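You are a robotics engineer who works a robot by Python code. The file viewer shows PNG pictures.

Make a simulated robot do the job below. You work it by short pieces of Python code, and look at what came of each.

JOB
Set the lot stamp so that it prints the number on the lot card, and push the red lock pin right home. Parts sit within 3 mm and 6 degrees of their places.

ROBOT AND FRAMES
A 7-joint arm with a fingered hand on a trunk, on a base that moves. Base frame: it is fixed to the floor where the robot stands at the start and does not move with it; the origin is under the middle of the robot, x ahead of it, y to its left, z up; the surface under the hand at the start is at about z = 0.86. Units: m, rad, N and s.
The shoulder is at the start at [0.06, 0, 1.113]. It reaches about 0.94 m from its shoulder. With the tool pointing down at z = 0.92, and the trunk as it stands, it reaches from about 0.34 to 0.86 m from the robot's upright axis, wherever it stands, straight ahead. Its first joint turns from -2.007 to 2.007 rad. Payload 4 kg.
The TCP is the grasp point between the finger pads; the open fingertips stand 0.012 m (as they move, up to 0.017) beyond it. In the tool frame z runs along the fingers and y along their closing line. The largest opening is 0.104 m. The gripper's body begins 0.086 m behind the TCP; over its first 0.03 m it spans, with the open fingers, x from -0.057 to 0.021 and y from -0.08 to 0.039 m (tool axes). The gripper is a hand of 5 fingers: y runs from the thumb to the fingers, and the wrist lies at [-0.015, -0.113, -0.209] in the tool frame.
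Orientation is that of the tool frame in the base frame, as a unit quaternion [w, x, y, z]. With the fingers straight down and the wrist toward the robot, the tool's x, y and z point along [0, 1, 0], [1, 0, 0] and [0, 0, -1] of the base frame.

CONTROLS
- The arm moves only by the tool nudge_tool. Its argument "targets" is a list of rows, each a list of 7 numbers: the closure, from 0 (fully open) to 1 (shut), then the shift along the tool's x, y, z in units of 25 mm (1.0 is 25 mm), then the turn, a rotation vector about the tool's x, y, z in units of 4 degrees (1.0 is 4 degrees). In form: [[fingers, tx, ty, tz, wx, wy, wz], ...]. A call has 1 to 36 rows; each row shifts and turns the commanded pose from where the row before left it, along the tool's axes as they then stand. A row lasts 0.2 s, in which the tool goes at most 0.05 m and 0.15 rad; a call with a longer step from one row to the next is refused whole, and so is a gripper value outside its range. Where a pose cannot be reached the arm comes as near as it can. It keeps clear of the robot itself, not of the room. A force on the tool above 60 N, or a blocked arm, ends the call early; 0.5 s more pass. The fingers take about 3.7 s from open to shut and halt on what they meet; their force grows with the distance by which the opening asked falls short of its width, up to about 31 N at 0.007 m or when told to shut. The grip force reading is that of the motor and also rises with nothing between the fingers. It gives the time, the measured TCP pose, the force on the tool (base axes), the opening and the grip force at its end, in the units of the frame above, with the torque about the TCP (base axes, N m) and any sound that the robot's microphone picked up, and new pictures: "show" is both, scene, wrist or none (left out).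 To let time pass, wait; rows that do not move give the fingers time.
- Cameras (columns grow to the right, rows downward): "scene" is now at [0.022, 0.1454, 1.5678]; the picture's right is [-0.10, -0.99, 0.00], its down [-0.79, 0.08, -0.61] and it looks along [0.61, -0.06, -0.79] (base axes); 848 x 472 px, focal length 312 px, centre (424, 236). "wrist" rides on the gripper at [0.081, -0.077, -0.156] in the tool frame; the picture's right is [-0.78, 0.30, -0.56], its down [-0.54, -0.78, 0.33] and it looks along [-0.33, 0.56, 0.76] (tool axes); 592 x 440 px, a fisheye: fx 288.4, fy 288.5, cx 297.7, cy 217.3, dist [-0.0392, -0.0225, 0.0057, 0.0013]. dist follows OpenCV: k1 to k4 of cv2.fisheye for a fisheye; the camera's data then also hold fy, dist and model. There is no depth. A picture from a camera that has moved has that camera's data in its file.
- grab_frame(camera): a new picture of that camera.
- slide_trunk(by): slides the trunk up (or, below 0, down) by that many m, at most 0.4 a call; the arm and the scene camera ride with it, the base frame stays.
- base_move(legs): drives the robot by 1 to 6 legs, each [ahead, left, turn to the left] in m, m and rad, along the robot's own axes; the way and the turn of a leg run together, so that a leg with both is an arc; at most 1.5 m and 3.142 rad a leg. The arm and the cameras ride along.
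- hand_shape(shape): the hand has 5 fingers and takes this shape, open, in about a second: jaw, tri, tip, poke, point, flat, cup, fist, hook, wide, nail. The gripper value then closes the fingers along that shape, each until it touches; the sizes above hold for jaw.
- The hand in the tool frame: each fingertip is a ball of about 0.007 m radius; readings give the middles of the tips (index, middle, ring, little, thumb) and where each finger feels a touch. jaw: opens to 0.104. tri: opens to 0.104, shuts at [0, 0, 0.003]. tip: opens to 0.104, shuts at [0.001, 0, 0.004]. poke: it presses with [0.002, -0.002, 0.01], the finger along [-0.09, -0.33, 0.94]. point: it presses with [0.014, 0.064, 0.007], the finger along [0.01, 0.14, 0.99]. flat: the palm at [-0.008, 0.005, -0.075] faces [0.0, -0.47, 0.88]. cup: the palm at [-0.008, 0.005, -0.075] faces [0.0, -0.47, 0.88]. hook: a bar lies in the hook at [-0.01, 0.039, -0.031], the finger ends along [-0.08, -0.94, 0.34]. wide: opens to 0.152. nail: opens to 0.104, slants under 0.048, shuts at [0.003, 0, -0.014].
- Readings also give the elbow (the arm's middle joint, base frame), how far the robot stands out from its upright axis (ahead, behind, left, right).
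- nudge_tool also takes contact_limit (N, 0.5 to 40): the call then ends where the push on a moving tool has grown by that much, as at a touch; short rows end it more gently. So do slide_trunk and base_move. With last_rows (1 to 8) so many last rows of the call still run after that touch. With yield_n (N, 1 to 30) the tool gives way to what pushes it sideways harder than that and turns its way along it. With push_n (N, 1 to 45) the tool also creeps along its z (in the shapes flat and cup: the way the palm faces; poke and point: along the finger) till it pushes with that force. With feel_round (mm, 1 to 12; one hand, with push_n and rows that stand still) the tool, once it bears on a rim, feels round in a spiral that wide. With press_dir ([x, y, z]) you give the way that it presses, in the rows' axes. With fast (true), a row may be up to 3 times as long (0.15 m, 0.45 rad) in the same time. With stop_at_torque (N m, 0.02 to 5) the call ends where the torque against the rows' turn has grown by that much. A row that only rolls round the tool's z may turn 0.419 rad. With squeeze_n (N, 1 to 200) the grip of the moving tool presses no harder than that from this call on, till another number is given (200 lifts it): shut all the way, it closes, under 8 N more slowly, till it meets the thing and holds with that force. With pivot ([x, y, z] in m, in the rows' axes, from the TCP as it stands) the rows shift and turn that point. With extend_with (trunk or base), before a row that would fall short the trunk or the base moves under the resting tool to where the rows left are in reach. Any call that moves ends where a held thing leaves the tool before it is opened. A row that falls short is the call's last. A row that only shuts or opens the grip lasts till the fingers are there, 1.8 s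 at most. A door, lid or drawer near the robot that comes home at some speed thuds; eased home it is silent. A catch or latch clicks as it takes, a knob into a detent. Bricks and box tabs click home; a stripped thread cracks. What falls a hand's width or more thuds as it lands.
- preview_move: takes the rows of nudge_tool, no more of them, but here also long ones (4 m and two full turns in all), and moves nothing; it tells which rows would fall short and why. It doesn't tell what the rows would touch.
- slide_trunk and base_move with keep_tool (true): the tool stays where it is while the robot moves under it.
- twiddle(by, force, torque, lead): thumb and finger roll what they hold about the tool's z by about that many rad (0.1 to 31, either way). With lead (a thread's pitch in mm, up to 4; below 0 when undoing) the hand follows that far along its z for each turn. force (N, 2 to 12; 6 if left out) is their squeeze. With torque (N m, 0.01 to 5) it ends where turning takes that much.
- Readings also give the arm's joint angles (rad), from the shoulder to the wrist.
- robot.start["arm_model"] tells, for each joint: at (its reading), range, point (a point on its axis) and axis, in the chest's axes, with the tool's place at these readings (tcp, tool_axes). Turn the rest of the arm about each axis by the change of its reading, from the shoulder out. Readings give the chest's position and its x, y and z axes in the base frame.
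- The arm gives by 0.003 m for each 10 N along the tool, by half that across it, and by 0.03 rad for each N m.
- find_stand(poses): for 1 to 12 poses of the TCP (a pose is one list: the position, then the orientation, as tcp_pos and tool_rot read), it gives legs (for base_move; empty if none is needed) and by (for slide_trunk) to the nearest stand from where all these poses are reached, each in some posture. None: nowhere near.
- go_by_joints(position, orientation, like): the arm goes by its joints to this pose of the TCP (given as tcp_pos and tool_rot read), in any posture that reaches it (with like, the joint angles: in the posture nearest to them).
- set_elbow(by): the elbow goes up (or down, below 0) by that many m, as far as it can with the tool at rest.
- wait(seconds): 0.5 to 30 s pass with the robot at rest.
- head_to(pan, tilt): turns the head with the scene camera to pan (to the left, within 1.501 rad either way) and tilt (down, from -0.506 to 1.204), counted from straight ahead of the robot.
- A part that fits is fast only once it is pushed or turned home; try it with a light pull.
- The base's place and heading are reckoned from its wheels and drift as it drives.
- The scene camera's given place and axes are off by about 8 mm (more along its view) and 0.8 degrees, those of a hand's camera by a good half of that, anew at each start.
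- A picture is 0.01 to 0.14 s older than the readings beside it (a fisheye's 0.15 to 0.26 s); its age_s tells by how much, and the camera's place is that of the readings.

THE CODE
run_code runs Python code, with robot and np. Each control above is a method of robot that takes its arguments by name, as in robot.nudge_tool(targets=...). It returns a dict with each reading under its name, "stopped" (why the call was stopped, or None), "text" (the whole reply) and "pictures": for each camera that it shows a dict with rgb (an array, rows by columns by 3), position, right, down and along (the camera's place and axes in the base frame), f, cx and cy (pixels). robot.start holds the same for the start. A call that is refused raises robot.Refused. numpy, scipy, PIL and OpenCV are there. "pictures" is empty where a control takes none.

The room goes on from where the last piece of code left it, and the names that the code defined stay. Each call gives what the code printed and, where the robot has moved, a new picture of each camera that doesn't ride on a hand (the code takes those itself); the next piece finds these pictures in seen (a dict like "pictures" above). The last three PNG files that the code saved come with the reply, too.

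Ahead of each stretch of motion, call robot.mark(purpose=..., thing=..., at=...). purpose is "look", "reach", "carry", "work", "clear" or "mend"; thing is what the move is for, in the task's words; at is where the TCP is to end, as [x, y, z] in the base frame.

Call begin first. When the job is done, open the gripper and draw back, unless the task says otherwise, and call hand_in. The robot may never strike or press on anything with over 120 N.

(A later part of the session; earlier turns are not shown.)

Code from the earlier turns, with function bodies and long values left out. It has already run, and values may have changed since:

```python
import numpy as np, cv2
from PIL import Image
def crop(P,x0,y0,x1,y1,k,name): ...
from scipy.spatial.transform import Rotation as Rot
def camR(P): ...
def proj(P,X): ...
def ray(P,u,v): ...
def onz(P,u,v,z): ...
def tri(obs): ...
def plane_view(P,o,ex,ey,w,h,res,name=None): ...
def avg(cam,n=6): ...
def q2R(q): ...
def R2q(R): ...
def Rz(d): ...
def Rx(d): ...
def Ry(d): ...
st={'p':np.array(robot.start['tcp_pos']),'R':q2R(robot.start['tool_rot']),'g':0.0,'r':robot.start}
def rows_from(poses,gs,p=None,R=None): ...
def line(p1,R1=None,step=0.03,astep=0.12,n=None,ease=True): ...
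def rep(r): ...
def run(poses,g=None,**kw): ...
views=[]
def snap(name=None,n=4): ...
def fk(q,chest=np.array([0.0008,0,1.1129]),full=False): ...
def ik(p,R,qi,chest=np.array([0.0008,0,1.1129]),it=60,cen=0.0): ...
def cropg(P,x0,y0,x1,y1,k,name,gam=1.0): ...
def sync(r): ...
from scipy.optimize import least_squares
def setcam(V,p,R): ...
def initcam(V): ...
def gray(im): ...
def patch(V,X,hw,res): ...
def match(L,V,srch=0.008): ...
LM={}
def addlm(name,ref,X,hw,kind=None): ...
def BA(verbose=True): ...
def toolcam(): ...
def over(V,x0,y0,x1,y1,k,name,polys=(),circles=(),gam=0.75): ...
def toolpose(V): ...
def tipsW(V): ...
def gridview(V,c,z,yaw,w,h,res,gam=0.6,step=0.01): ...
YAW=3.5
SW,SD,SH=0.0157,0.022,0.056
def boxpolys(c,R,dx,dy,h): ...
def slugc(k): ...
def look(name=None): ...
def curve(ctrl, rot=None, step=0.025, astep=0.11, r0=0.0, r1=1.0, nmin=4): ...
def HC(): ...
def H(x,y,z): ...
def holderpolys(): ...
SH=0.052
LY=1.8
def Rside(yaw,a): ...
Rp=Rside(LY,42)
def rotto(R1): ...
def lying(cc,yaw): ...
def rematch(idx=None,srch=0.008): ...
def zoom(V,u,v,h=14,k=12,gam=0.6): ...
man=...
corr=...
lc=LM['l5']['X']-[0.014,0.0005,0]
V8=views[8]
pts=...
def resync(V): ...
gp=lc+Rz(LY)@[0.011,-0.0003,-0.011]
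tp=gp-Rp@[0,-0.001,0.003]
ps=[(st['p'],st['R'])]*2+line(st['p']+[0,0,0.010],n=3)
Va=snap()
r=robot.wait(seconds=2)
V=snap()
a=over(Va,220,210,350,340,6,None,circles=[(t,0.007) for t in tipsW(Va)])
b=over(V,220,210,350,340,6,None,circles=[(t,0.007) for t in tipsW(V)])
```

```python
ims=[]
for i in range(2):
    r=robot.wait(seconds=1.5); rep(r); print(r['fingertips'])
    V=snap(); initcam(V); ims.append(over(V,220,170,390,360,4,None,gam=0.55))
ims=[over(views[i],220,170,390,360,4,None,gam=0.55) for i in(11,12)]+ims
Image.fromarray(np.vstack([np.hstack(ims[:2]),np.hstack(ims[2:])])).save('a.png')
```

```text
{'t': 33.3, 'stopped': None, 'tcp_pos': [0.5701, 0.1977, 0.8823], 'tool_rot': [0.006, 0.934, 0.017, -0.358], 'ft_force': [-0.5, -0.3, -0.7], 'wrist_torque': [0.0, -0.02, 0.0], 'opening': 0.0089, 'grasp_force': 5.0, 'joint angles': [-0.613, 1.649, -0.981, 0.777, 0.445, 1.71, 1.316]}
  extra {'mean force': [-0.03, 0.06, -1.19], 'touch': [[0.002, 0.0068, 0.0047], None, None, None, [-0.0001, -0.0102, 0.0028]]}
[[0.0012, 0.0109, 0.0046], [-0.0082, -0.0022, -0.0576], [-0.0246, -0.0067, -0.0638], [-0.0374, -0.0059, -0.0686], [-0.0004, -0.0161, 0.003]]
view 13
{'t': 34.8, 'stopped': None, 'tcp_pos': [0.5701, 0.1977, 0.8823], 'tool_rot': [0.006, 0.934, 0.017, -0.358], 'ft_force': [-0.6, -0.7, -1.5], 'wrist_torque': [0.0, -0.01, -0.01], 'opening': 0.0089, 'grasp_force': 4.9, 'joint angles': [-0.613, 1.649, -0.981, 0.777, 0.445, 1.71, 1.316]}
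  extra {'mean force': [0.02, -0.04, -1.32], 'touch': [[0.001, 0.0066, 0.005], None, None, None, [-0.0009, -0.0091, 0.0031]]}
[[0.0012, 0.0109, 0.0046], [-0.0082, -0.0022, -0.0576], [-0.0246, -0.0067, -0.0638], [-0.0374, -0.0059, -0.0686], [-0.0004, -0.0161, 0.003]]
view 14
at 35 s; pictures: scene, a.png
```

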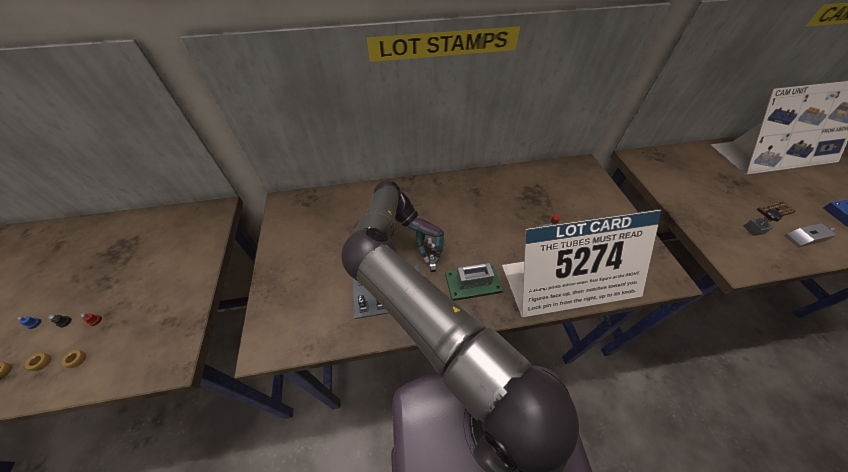

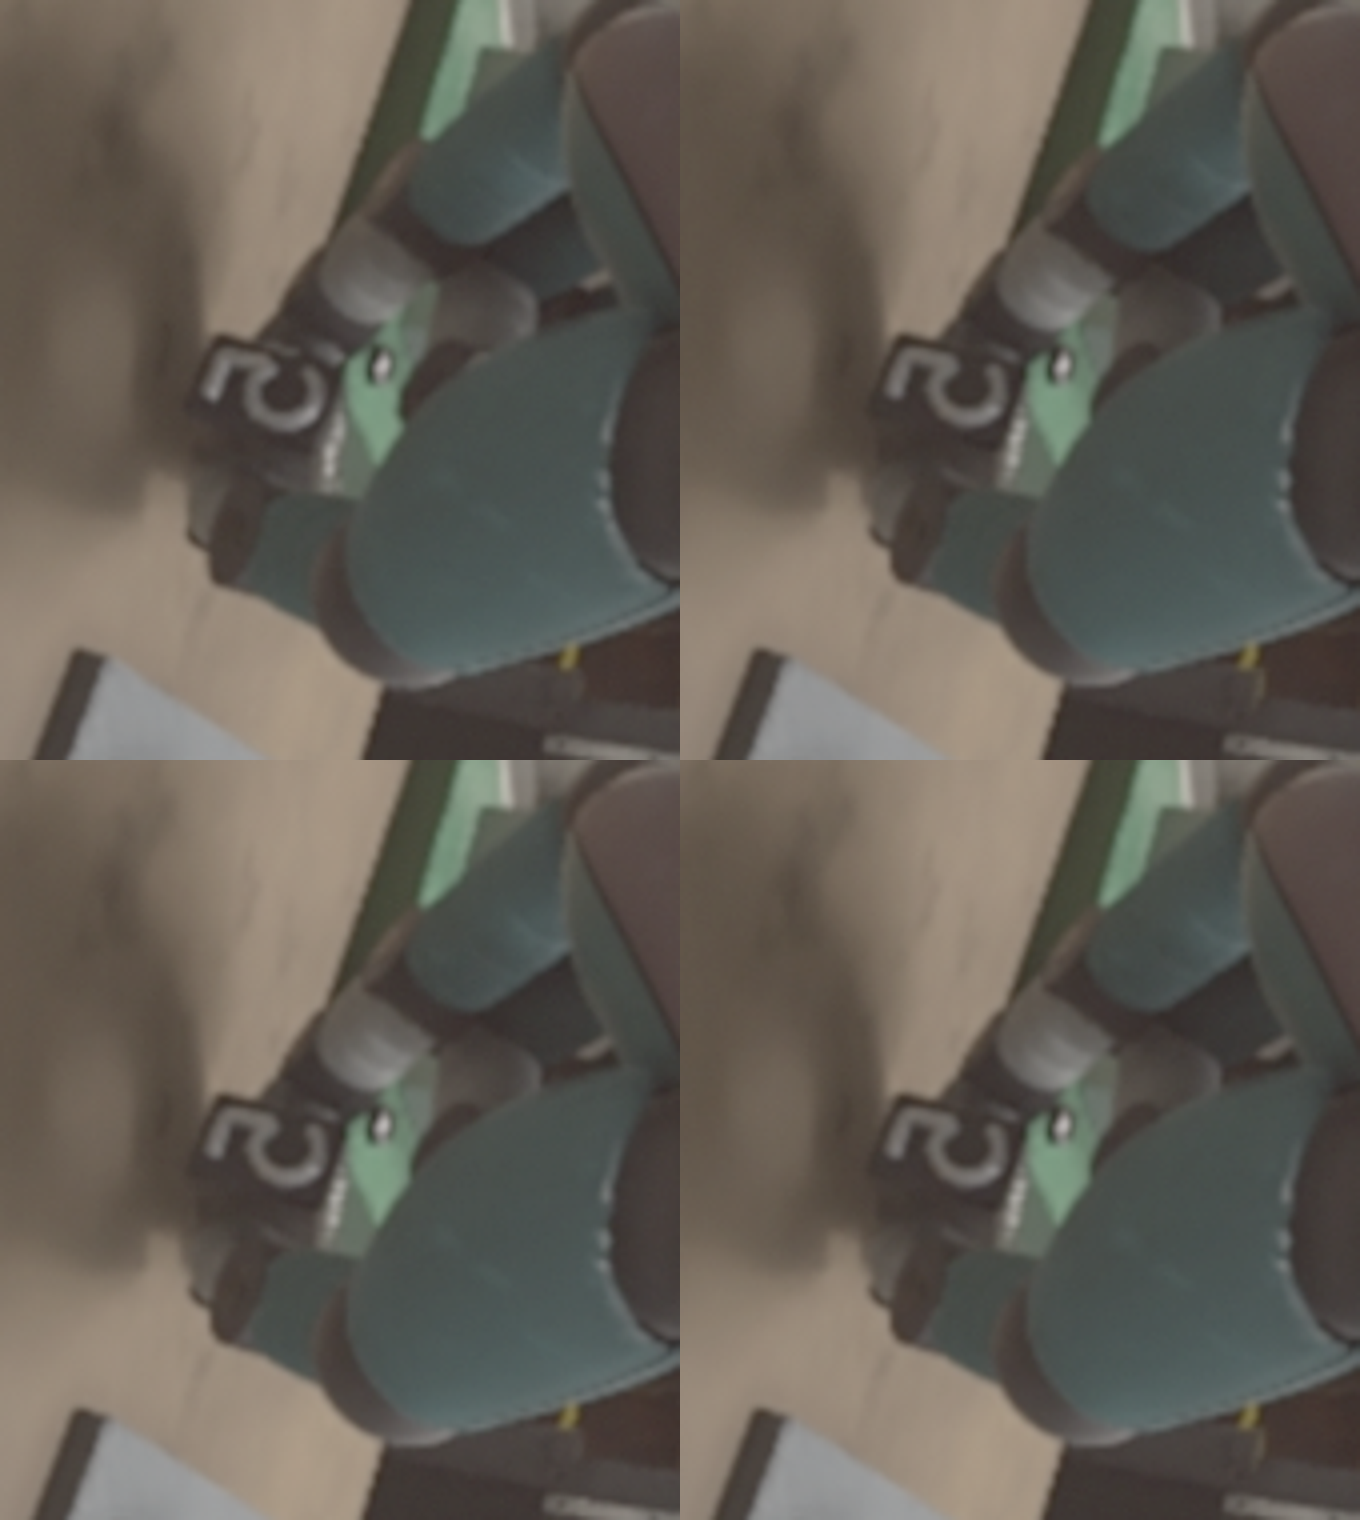

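```python
p=st['p']
ps=curve([p+[0,0,0.03],p+[-0.01,-0.005,0.055]],rotto(Rside(YAW,0)),step=0.008,astep=0.09,r0=0.35)
r=run(ps+[ps[-1]]*3); print(r['fingertips'])
V=snap('b.png'); initcam(V); rematch([len(views)-1],0.008); BA()
over(V,210,210,340,340,9,'a.png',circles=[(t,0.007) for t in tipsW(V)],gam=0.6);
```

```text
{'t': 38.5, 'stopped': None, 'tcp_pos': [0.5599, 0.1905, 0.9377], 'tool_rot': [0.001, 1.0, 0.031, 0.002], 'ft_force': [-0.9, 0.2, -1.0], 'wrist_torque': [0.04, -0.05, 0.02], 'opening': 0.0088, 'grasp_force': 4.9, 'joint angles': [-1.079, 1.367, -1.115, 1.644, 0.653, 0.888, 1.449]}
  extra {'mean force': [0.21, -0.43, -1.33], 'touch': [[0.0008, 0.0056, 0.0049], None, None, None, [-0.0002, -0.0094, 0.0025]], "joints allow a turn about the tool's z of": [2.094, -2.094]}
  off mm [-0.8 -0.7  0.8] deg [-0.11 -0.23  0.05]
[[0.0012, 0.0109, 0.0046], [-0.0082, -0.0022, -0.0576], [-0.0246, -0.0067, -0.0638], [-0.0374, -0.0059, -0.0686], [-0.0004, -0.0161, 0.003]]
view 15
rms px 0.09000000000000001 HE [-2.8  4.5 -1.1] [-0.15 -0.52  0.09] sd [0.4 0.4 0.6] [0.05 0.05 0.13] base [ 0.0004  0.0012 -0.0045] table 0.8588
10 1 tool-reading [ 0.2  0.3 -0.9] [0.04 0.03 0.02]
11 0 tool-reading [ 0.  0. -0.] [-0.  0.  0.]
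12 0 tool-reading [ 0. -0.  0.] [-0.  0.  0.]
13 0 tool-reading [ 0.  0. -0.] [0. 0. 0.]
14 0 tool-reading [-0. -0. -0.] [-0. -0.  0.]
15 12 tool-reading [-0.3  0.4 -0.7] [0.05 0.13 0.05]
at 39 s; pictures: scene, b.png, a.png
```

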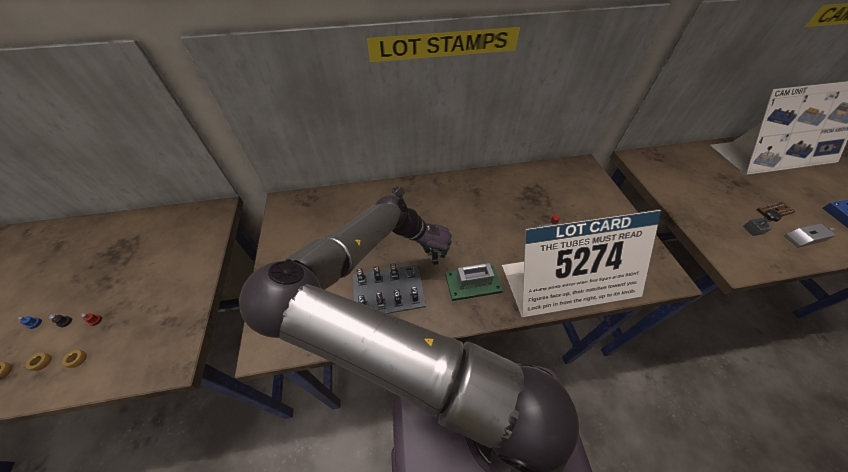

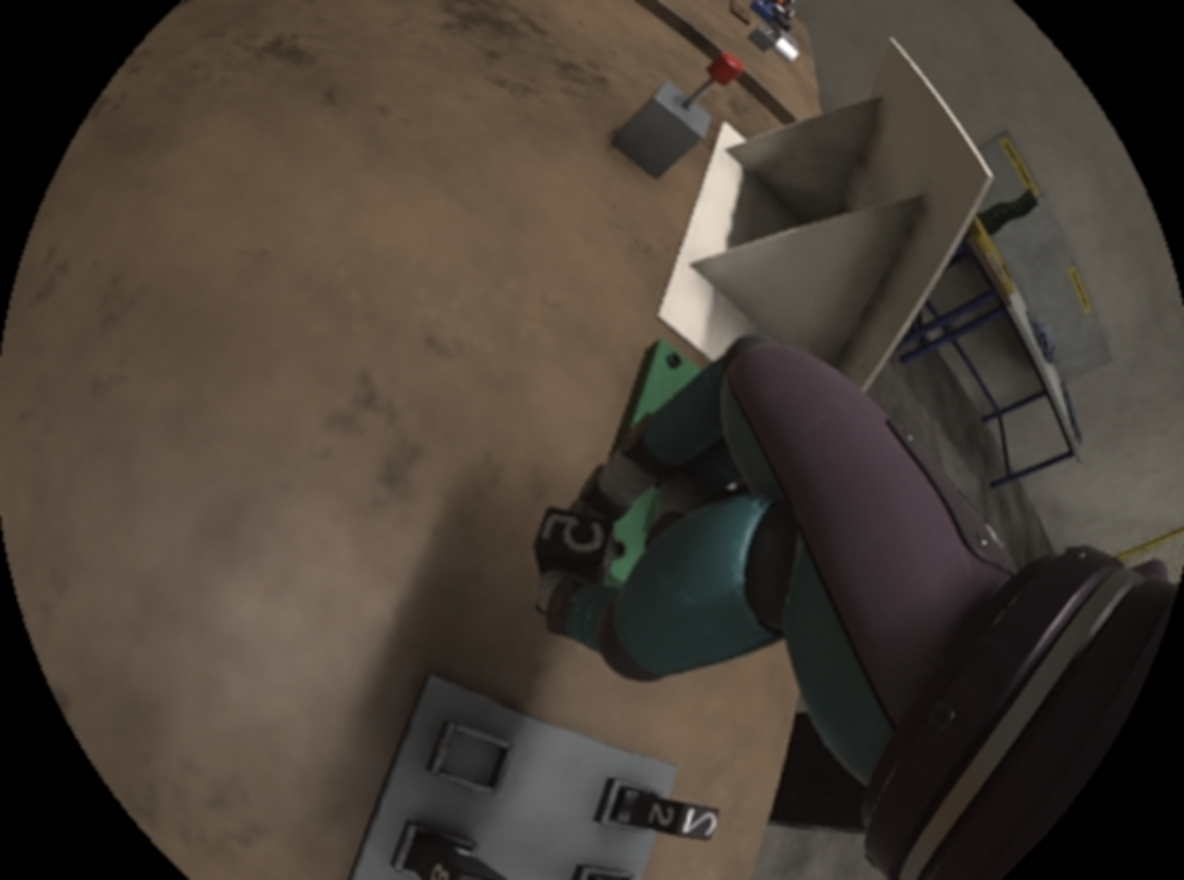

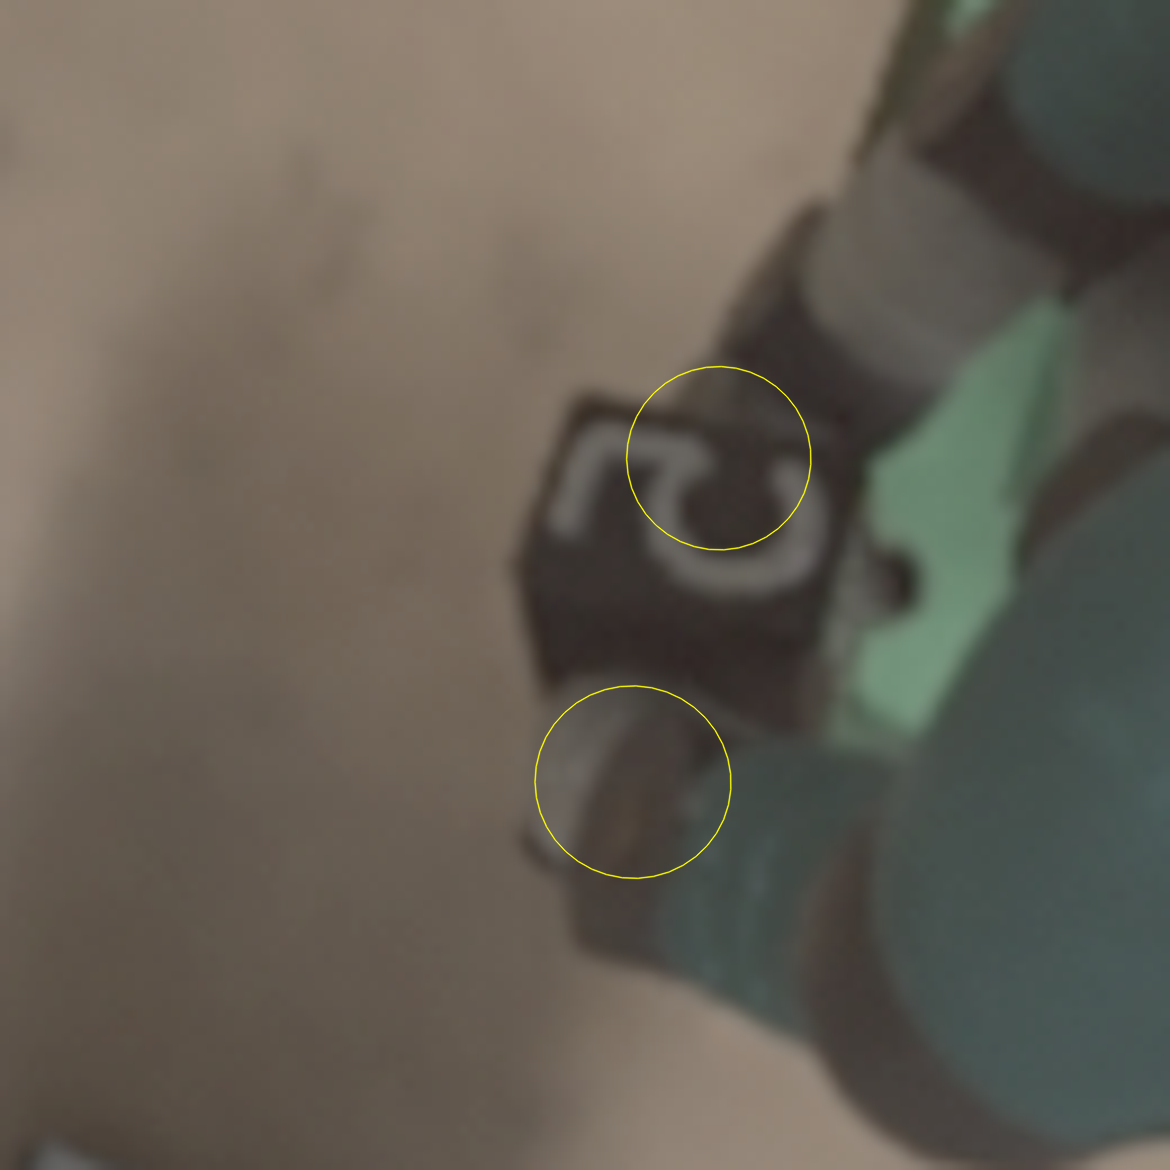

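```python
from scipy.ndimage import map_coordinates, gaussian_filter
def samp(V,X,key='g'):
    if 'g' not in V: V['g']=gray(V['rgb'])
    uv=proj(V,X); return map_coordinates(V[key],[uv[...,1],uv[...,0]],order=3,mode='nearest')
gx,gy=np.meshgrid(np.linspace(-0.0098,0.0098,36),np.linspace(-0.0066,0.0066,24)); GT=np.stack([gx,gy,0*gx],-1).reshape(-1,3)
def nrm(a): a=a-a.mean(); return a/a.std()
def toptex(k):
    Rr=Rz(YAW+(180 if k in('s2','s4') else 0)); return nrm(samp(views[4],slugc(k)+GT@Rr.T))
def edgepts(V,a,b,n=8,w=2.5):
    # subpixel colour edge near 3D segment a-b
    out=[]; im=V['rgb'].astype(float)
    for t in np.linspace(0,1,n):
        X=a+(b-a)*t; u=proj(V,X); d=proj(V,X+(b-a)*0.01)-u; d/=np.linalg.norm(d); nn=np.array([-d[1],d[0]])
        s=np.arange(-w,w+.01,0.1); P_=u+s[:,None,None]*nn+np.array([-1,0,1])[None,:,None]*d
        pr=np.stack([map_coordinates(im[...,c],[P_[...,1],P_[...,0]],order=3).mean(1) for c in range(3)],-1)
        g=np.linalg.norm(np.gradient(gaussian_filter(pr,(4,0),mode='nearest'),axis=0),axis=1); i=g.argmax()
        if 2<i<len(s)-3: out.append(u+s[i]*nn)
    return out
def cor(a,b,h=0): return np.array([a*SD/2,b*SW/2,-h])
def fitslug(V,k,c0,R_0,edges,axis=None,man=(),w=2.5,tex=True,fixz=None):
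    T=toptex(k); p,Rt=toolpose(V); tips=np.array(V['tips']); mid=(tips[0]+tips[4])/2
    c,R=np.array(c0,float),R_0
    for it in range(3):
        E=[(a,b,u) for a,b in edges for u in edgepts(V,c+R@a,c+R@b,6,w)] if (it or not man) else []
        E+=list(man) if it==0 else []
        def f(x):
            cc=c+x[:3]; RR=Rot.from_rotvec(x[3:]).as_matrix()@R; out=[]
            for a,b,u in E:
                A,B=proj(V,cc+RR@a),proj(V,cc+RR@b); d=(B-A)/np.linalg.norm(B-A); out.append((d[0]*(u-A)[1]-d[1]*(u-A)[0])/0.4)
            if axis is not None:
                n=RR[:,axis]; out.append(n@(p+Rt@(mid+[0,0.0007,0])-cc)/0.0004); nt=Rt.T@n; out+= [nt[0]/0.06,nt[2]/0.06]
            if fixz is not None: out.append((cc[2]-fixz)/0.0002)
            out+=list(x[:3]/0.01)+list(x[3:]/0.3)
            if tex and (it or not man): out+=list((nrm(samp(V,cc+GT@RR.T))-T)*0.8)
            return np.array(out)
        s=least_squares(f,np.zeros(6),x_scale=[.001]*3+[.03]*3,diff_step=None,loss='soft_l1',jac=lambda x:np.array([(f(x+e)-f(x-e))/(2*e.sum()) for e in np.diag([5e-5]*3+[2e-3]*3)]).T,max_nfev=15)
        c=c+s.x[:3]; R=Rot.from_rotvec(s.x[3:]).as_matrix()@R
    print('fit n',len(E),'edge rms',(0.4*np.sqrt(np.mean(s.fun[:len(E)]**2))).round(2),'ncc',np.mean(nrm(samp(V,c+GT@R.T))*T).round(3),'top',c.round(4),'rot',np.degrees(Rot.from_matrix(Rz(-YAW)@R).as_rotvec()).round(1),'pinch in slug',(R.T@(p+Rt@mid-c)*1000).round(1))
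    return c,R
Z=lambda x0,y0,k:(lambda a,b:np.array([x0+a/k-.5,y0+b/k-.5]))
z=Z(210,210,9); p,Rt=toolpose(V); Rs=Rz(YAW)@Ry(35); cs=p+Rt@[0,-0.002,0.003]+Rs@[0,0,0.015]
man=[(cor(1,-1),cor(1,1),z(570,410)),(cor(1,-1),cor(1,1),z(515,550)),(cor(1,-1),cor(-1,-1),z(600,392)),(cor(1,-1),cor(-1,-1),z(660,405)),(cor(1,1),cor(1,1,0.02),z(515,590)),(cor(1,1),cor(1,1,0.02),z(542,685)),(cor(-1,1),cor(-1,-1),z(850,540))]
edges=[(cor(1,-.8),cor(1,.8)),(cor(.85,-1),cor(.45,-1)),(cor(1,1,0.004),cor(1,1,0.02)),(cor(-1,.7),cor(-1,-.6))]
cs,Rs=fitslug(V,'s5',cs,Rs,edges,1,man)
over(V,210,210,340,340,9,'a.png',polys=boxpolys(cs,Rs,SD,SW,SH),gam=0.6);
```

```text
fit n 24 edge rms 0.53 ncc 0.922 top [0.5678 0.1932 0.9474] rot [ 0.8 37.2  1.2] pinch in slug [  2.2   0.6 -16.1]
at 39 s; pictures: a.png
```

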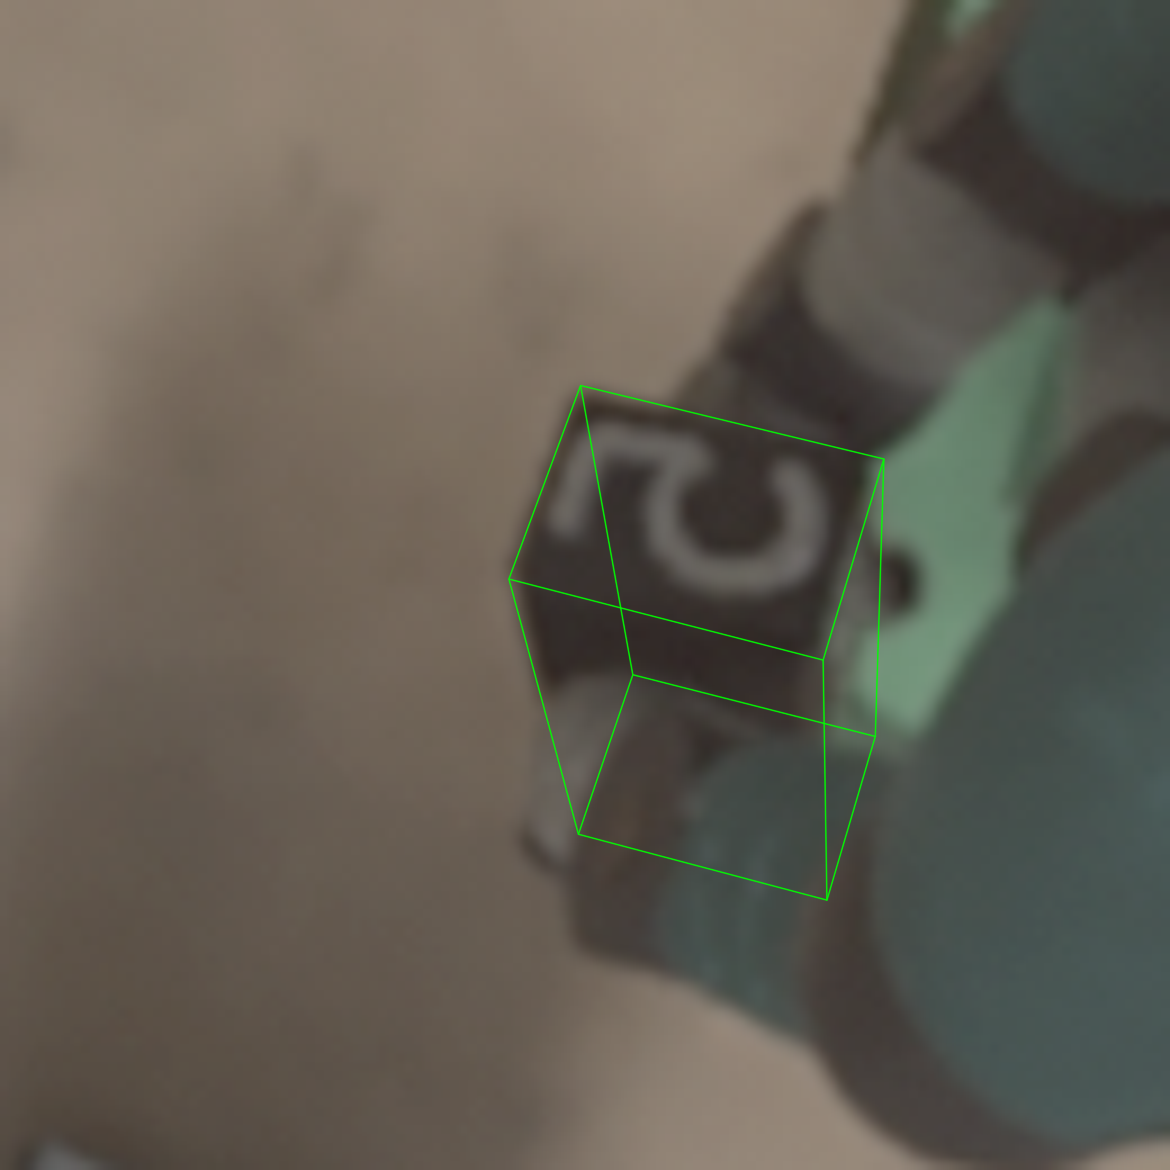

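```python
def tool_for(V,cs,Rs,ct,Rt_):
    p,R=toolpose(V); D=Rt_@Rs.T; return ct+D@(p-cs),D@R
Rs=Rz(YAW)@Ry(-1.2)@Rz(-YAW)@Rs
resync(V)
pt,Rt1=tool_for(V,cs,Rs,H(0,-0.019,SH+0.007),Rz(YAW))
robot.mark(purpose='carry',thing='type slug 5',at=list(map(float,pt+[0,-0.006,-0.033])))
p=st['p']
ps=curve([p+[-0.005,-0.005,0.05],pt+[0.005,0.01,0.022],pt],rotto(Rt1),step=0.015,astep=0.08,r1=0.8)
print(len(ps),robot.preview_move(targets=rows_from(ps+[(pt-[0,0,0.035],Rt1)],[1]*40))['text'])
r=run(ps+[ps[-1]]*2); print(r['fingertips'])
V=snap('b.png'); initcam(V); rematch([len(views)-1],0.008); BA()
p,Rt=toolpose(V); p15,R15=toolpose(views[15]); cs=p+Rt@R15.T@(cs-p15); Rs=Rt@R15.T@Rs
over(V,200,190,370,360,7,'a.png',polys=boxpolys(cs,Rs,SD,SW,SH)+holderpolys(),gam=0.6);
```

```text
16 every row is in reach
fingertips at the last pose, as now bent (base frame): [[0.489, 0.054, 0.934], [0.445, 0.065, 0.979], [0.427, 0.069, 0.974], [0.414, 0.068, 0.971], [0.486, 0.081, 0.935]]
{'t': 42.4, 'stopped': None, 'tcp_pos': [0.4845, 0.0641, 0.9719], 'tool_rot': [-0.004, 0.951, 0.019, 0.309], 'ft_force': [-0.3, 0.0, -1.0], 'wrist_torque': [0.0, 0.0, 0.01], 'opening': 0.0088, 'grasp_force': 4.7, 'joint angles': [-0.808, 0.972, -0.695, 2.351, 0.744, -0.417, 1.461]}
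  extra {'mean force': [-0.21, 0.19, -1.51], 'touch': [[0.0009, 0.0059, 0.0052], None, None, None, [-0.0002, -0.01, 0.0034]], "joints allow a turn about the tool's z of": [5.061, -1.745]}
  off mm [-0.4  0.  -0.6] deg [0.25 0.13 0.01]
[[0.0012, 0.0109, 0.0046], [-0.0082, -0.0022, -0.0576], [-0.0245, -0.0048, -0.0643], [-0.0374, -0.0059, -0.0686], [-0.0004, -0.0161, 0.003]]
view 16
rms px 0.08940000000000001 HE [-3.1  4.6 -1.2] [-0.14 -0.49  0.  ] sd [0.3 0.4 0.5] [0.04 0.04 0.1 ] base [ 0.0001  0.001  -0.0042] table 0.859
11 0 tool-reading [0. 0. 0.] [ 0. -0.  0.]
12 0 tool-reading [-0.  0.  0.] [-0. -0.  0.]
13 0 tool-reading [-0. -0. -0.] [-0. -0. -0.]
14 0 tool-reading [ 0.  0. -0.] [-0. -0.  0.]
15 12 tool-reading [-0.1  0.6 -0.7] [0.07 0.13 0.04]
16 13 tool-reading [-0.5 -0.5  0.2] [-0.06 -0.06  0.08]
at 42 s; pictures: scene, b.png, a.png
```

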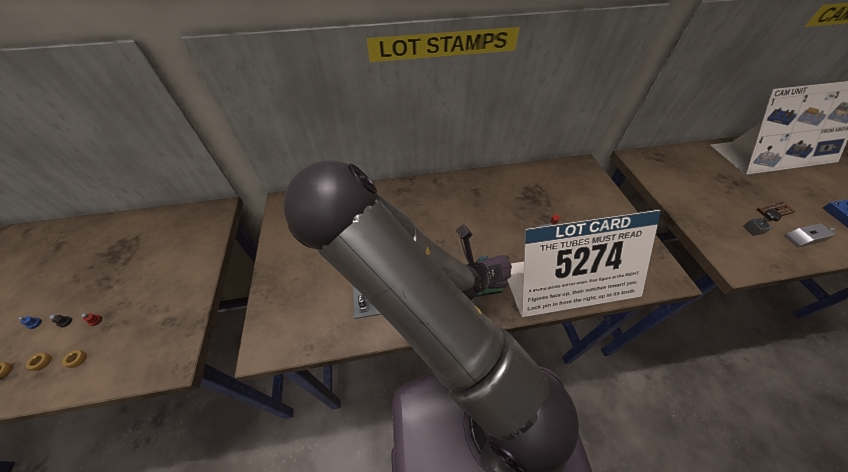

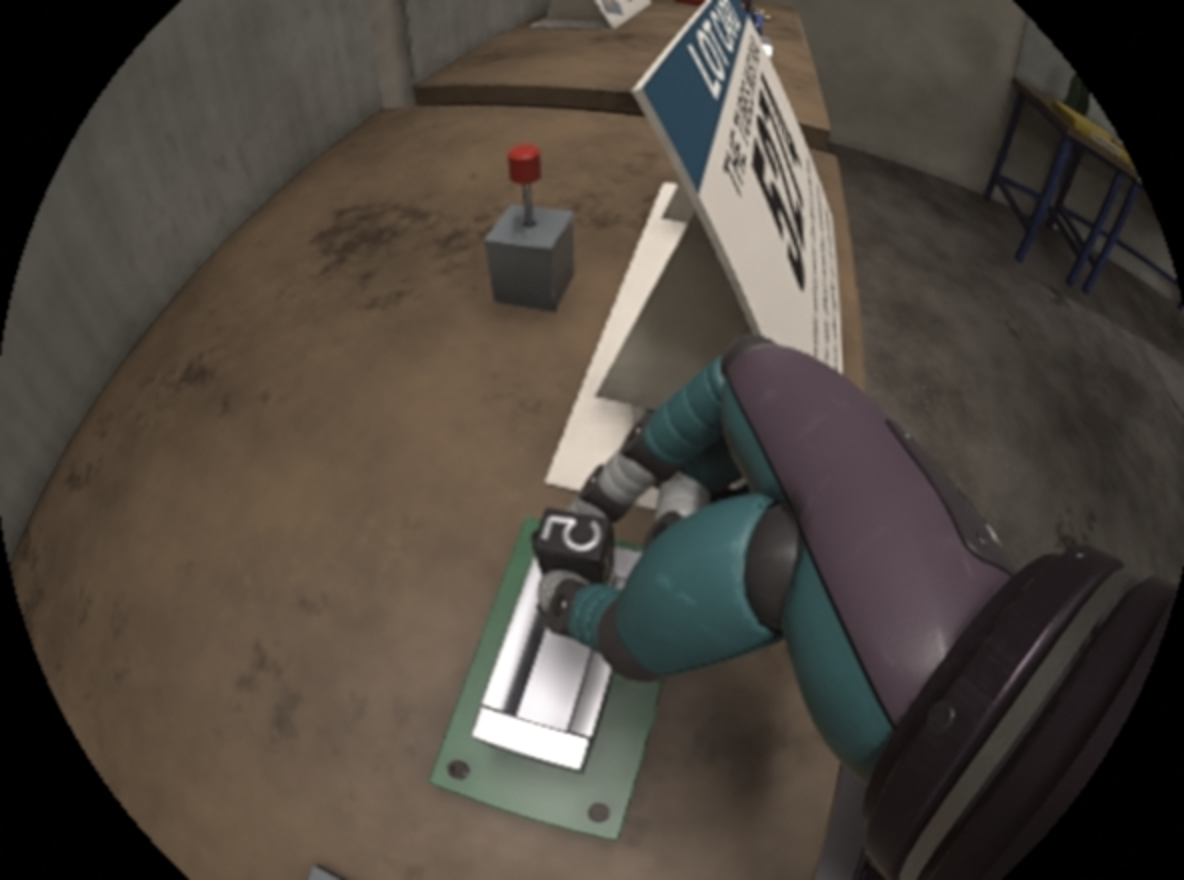

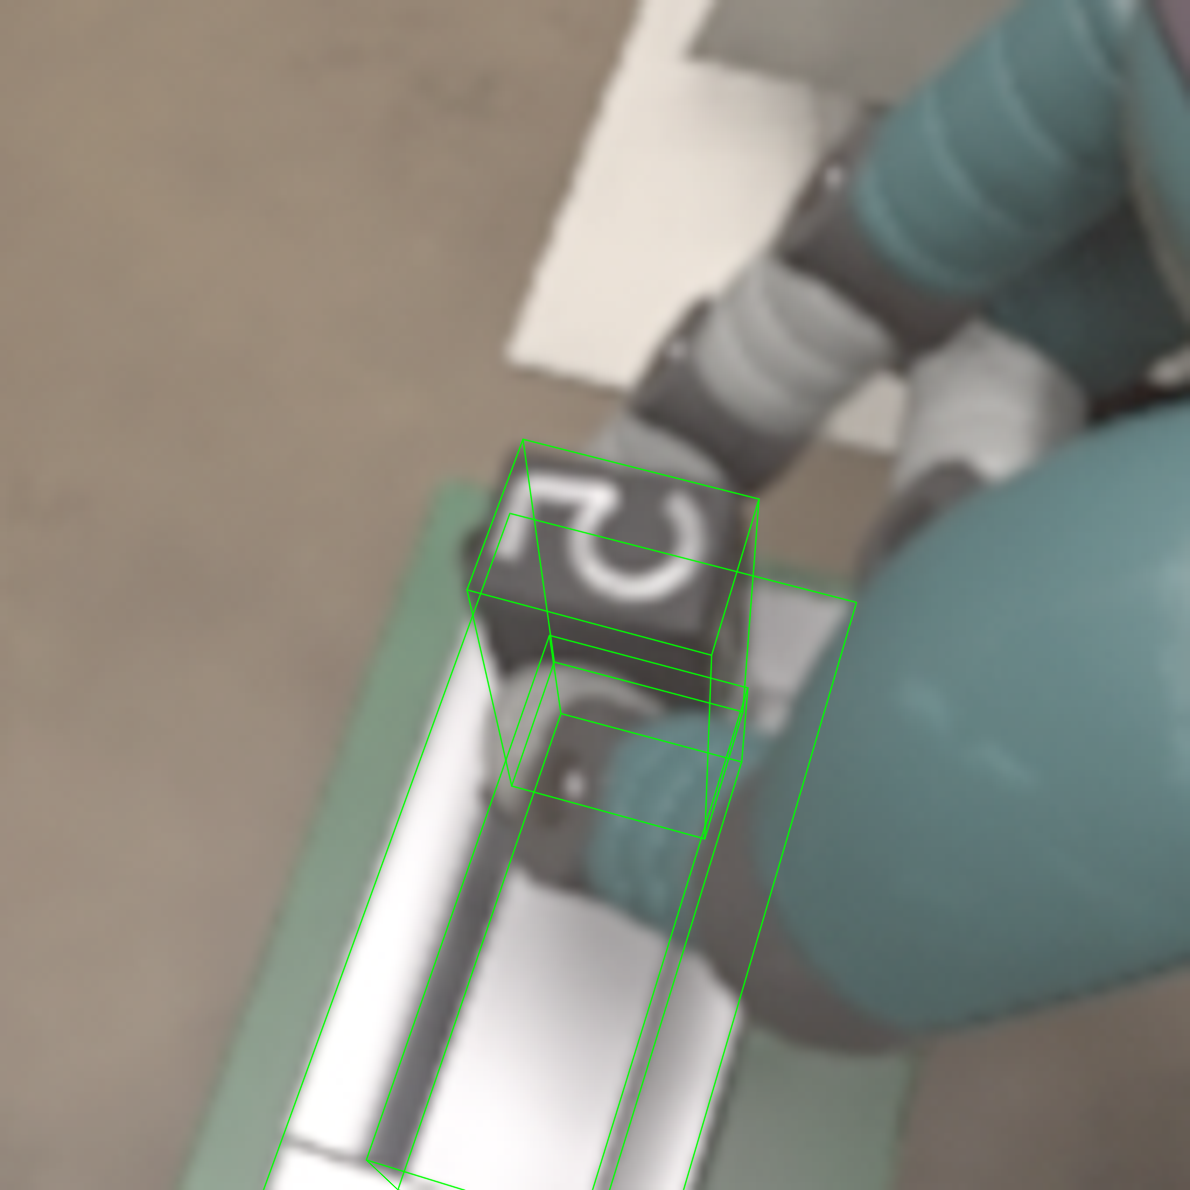

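```python
Image.fromarray(np.vstack([gridview(views[v],HC(),HC()[2],YAW,0.11,0.052,0.00008,gam=1.0) for v in(7,16)])).save('b.png')
SW=0.015
edges=[(cor(1,-.8),cor(1,-.1)),(cor(.85,-1),cor(-.6,-1)),(cor(1,1,0.007),cor(1,1,0.017)),(cor(-1,.7),cor(-1,-.6)),(cor(-1,-1,0.018),cor(-1,-1,0.04)),(cor(-.8,1),cor(.8,1))]
cs,Rs=fitslug(V,'s5',cs,Rs,edges,1,w=2)
over(V,250,240,330,330,12,'a.png',polys=boxpolys(cs,Rs,SD,SW,SH)+holderpolys()[:1],gam=0.6);
def inH(X): return (Rz(-YAW)@(X-HC())*1000).round(1)
print('top',inH(cs),'foot',inH(cs-Rs[:,2]*SH))
```

```text
fit n 36 edge rms 0.83 ncc 0.934 top [0.485  0.0642 0.9834] rot [1.4 1.4 1.9] pinch in slug [  2.    1.5 -14.1]
top [ -1.1 -20.9  56.3] foot [ -2.4 -19.6   4.3]
at 42 s; pictures: b.png, a.png
```

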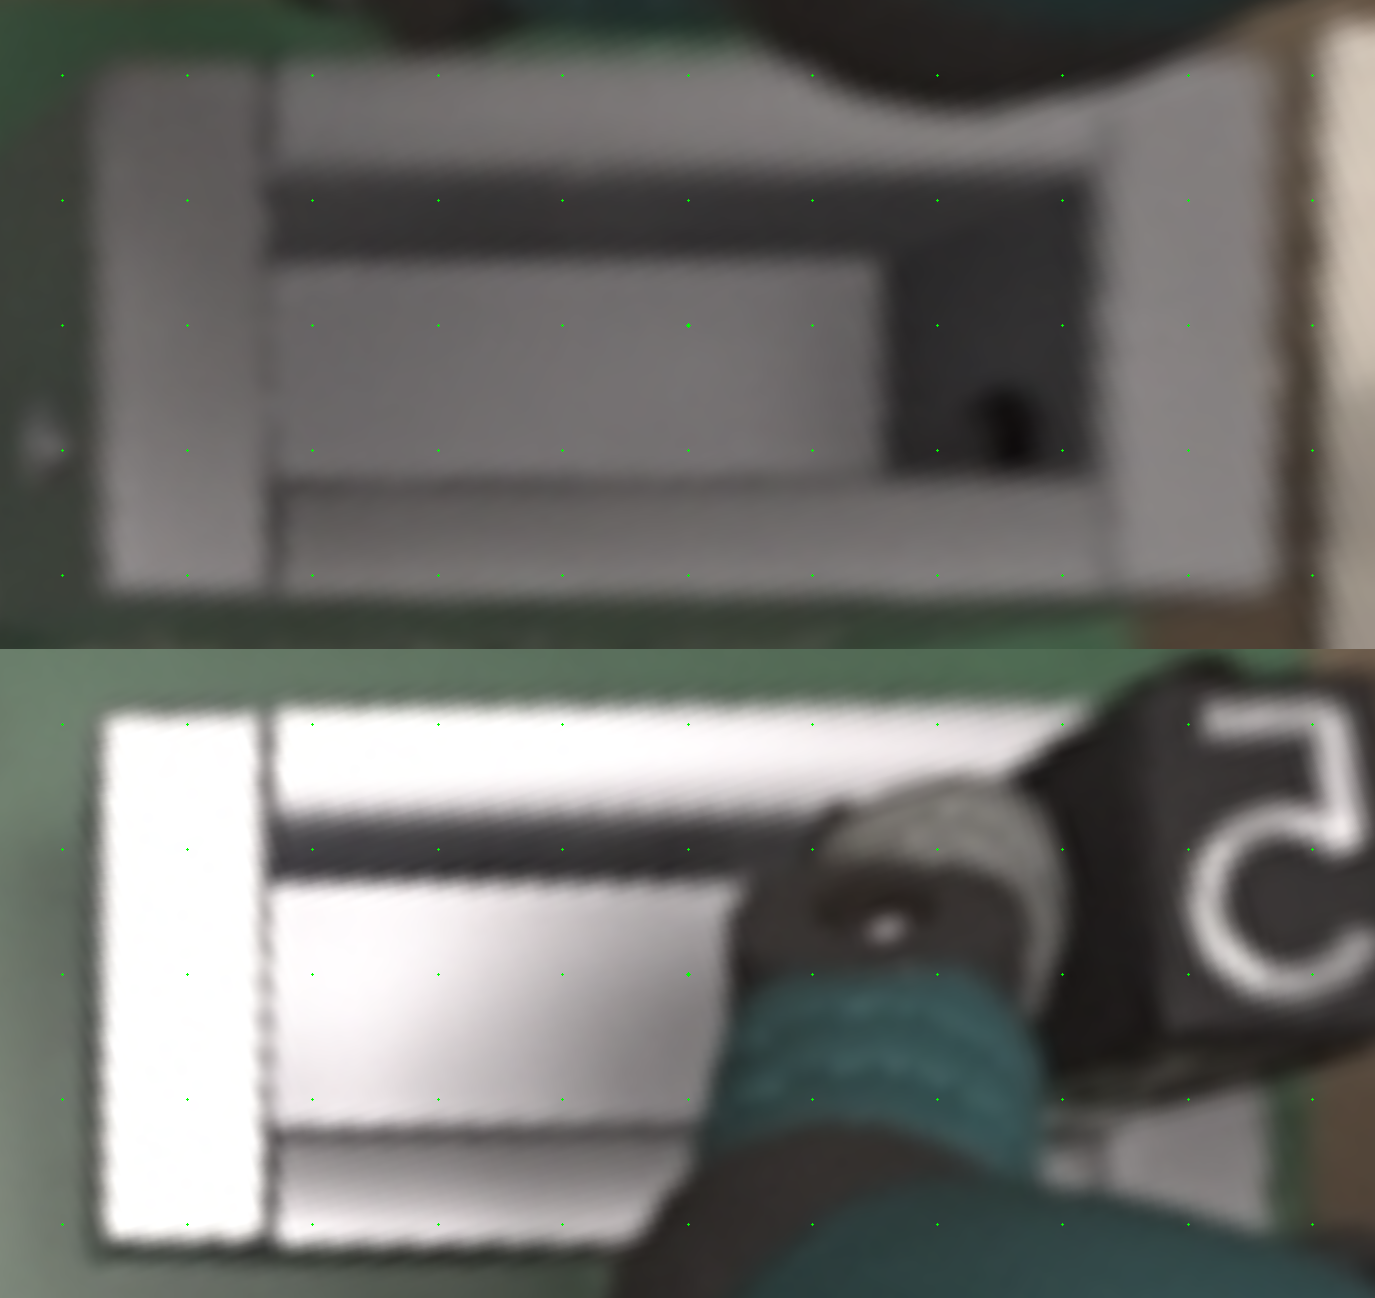

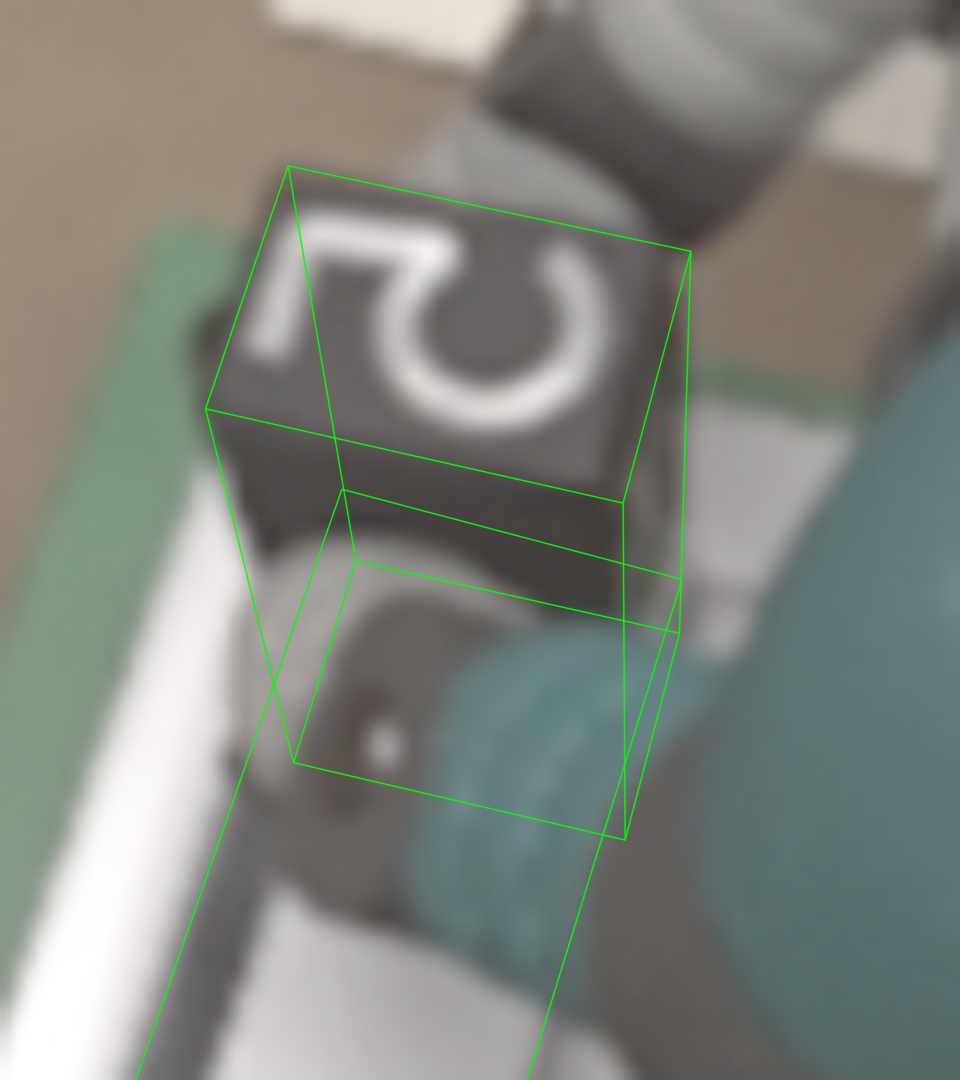

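```python
SD=0.021
cs,Rs=fitslug(V,'s5',cs,Rs,edges,1,w=2)
YAW=3.8
print('top',inH(cs),'foot',inH(cs-Rs[:,2]*SH))
resync(V)
Rs_=Rot.from_rotvec(0.6*Rot.from_matrix(Rs@Rz(-YAW)).as_rotvec()).as_matrix()@Rz(YAW); cs_=cs-Rs[:,2]*SH+Rs_[:,2]*SH
p1,R1=tool_for(V,cs_,Rs_,H(0,-0.021,SH+0.002),Rz(YAW))
ps=line(p1,R1,n=2)+[(p1-[0,0,0.003*i],R1) for i in range(1,6)]
r=run(ps,contact_limit=3)
def carry_on(Vo,Vn,cs,Rs):
    p,Rt=toolpose(Vn); po,Ro=toolpose(Vo); return p+Rt@Ro.T@(cs-po),Rt@Ro.T@Rs
Vo=V; V=look(); cs,Rs=carry_on(Vo,V,cs,Rs)
cs,Rs=fitslug(V,'s5',cs,Rs,edges,1,w=2); print('top',inH(cs),'foot',inH(cs-Rs[:,2]*SH))
over(V,230,230,350,360,9,'a.png',polys=boxpolys(cs,Rs,SD,SW,SH)+holderpolys()[:1],gam=0.6);
```

```text
fit n 36 edge rms 0.82 ncc 0.934 top [0.485  0.0642 0.9834] rot [1.5 1.5 1.8] pinch in slug [  2.    1.5 -14.1]
top [ -1.2 -20.9  56.3] foot [ -2.6 -19.5   4.3]
{'t': 44.3, 'stopped': None, 'tcp_pos': [0.4879, 0.0636, 0.9561], 'tool_rot': [0.006, 0.948, 0.014, 0.319], 'ft_force': [0.1, 0.0, -1.6], 'wrist_torque': [-0.01, 0.01, 0.04], 'opening': 0.0091, 'grasp_force': 5.2, 'joint angles': [-0.803, 1.052, -0.654, 2.321, 0.792, -0.454, 1.496]}
  extra {'touch': [[0.0012, 0.0061, 0.0052], None, None, None, [-0.0005, -0.0095, 0.0034]], "joints allow a turn about the tool's z of": [5.585, -1.396]}
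  off mm [1.9 0.7 1.3] deg [ 0.02 -0.21 -0.06]
view 17
rms px 0.0888 HE [-3.3  4.7 -1.3] [-0.14 -0.48 -0.03] sd [0.3 0.3 0.5] [0.04 0.04 0.09] base [-0.0001  0.0007 -0.0041] table 0.8593
12 0 tool-reading [0. 0. 0.] [ 0. -0.  0.]
13 0 tool-reading [-0. -0. -0.] [0. 0. 0.]
14 0 tool-reading [-0.  0. -0.] [-0. -0.  0.]
15 12 tool-reading [ 0.1  0.8 -0.8] [0.07 0.13 0.03]
16 13 tool-reading [-0.  -0.3  0.3] [-0.05 -0.06  0.07]
17 13 tool-reading [-0.9 -0.5 -0.3] [-0.04 -0.02  0.1 ]
fit n 36 edge rms 0.94 ncc 0.941 top [0.4878 0.0639 0.9679] rot [ 3.   2.1 -1.6] pinch in slug [  2.4   1.  -14.9]
top [  1.3 -21.6  40.3] foot [ -0.6 -18.8 -11.5]
at 44 s; pictures: scene, a.png
```

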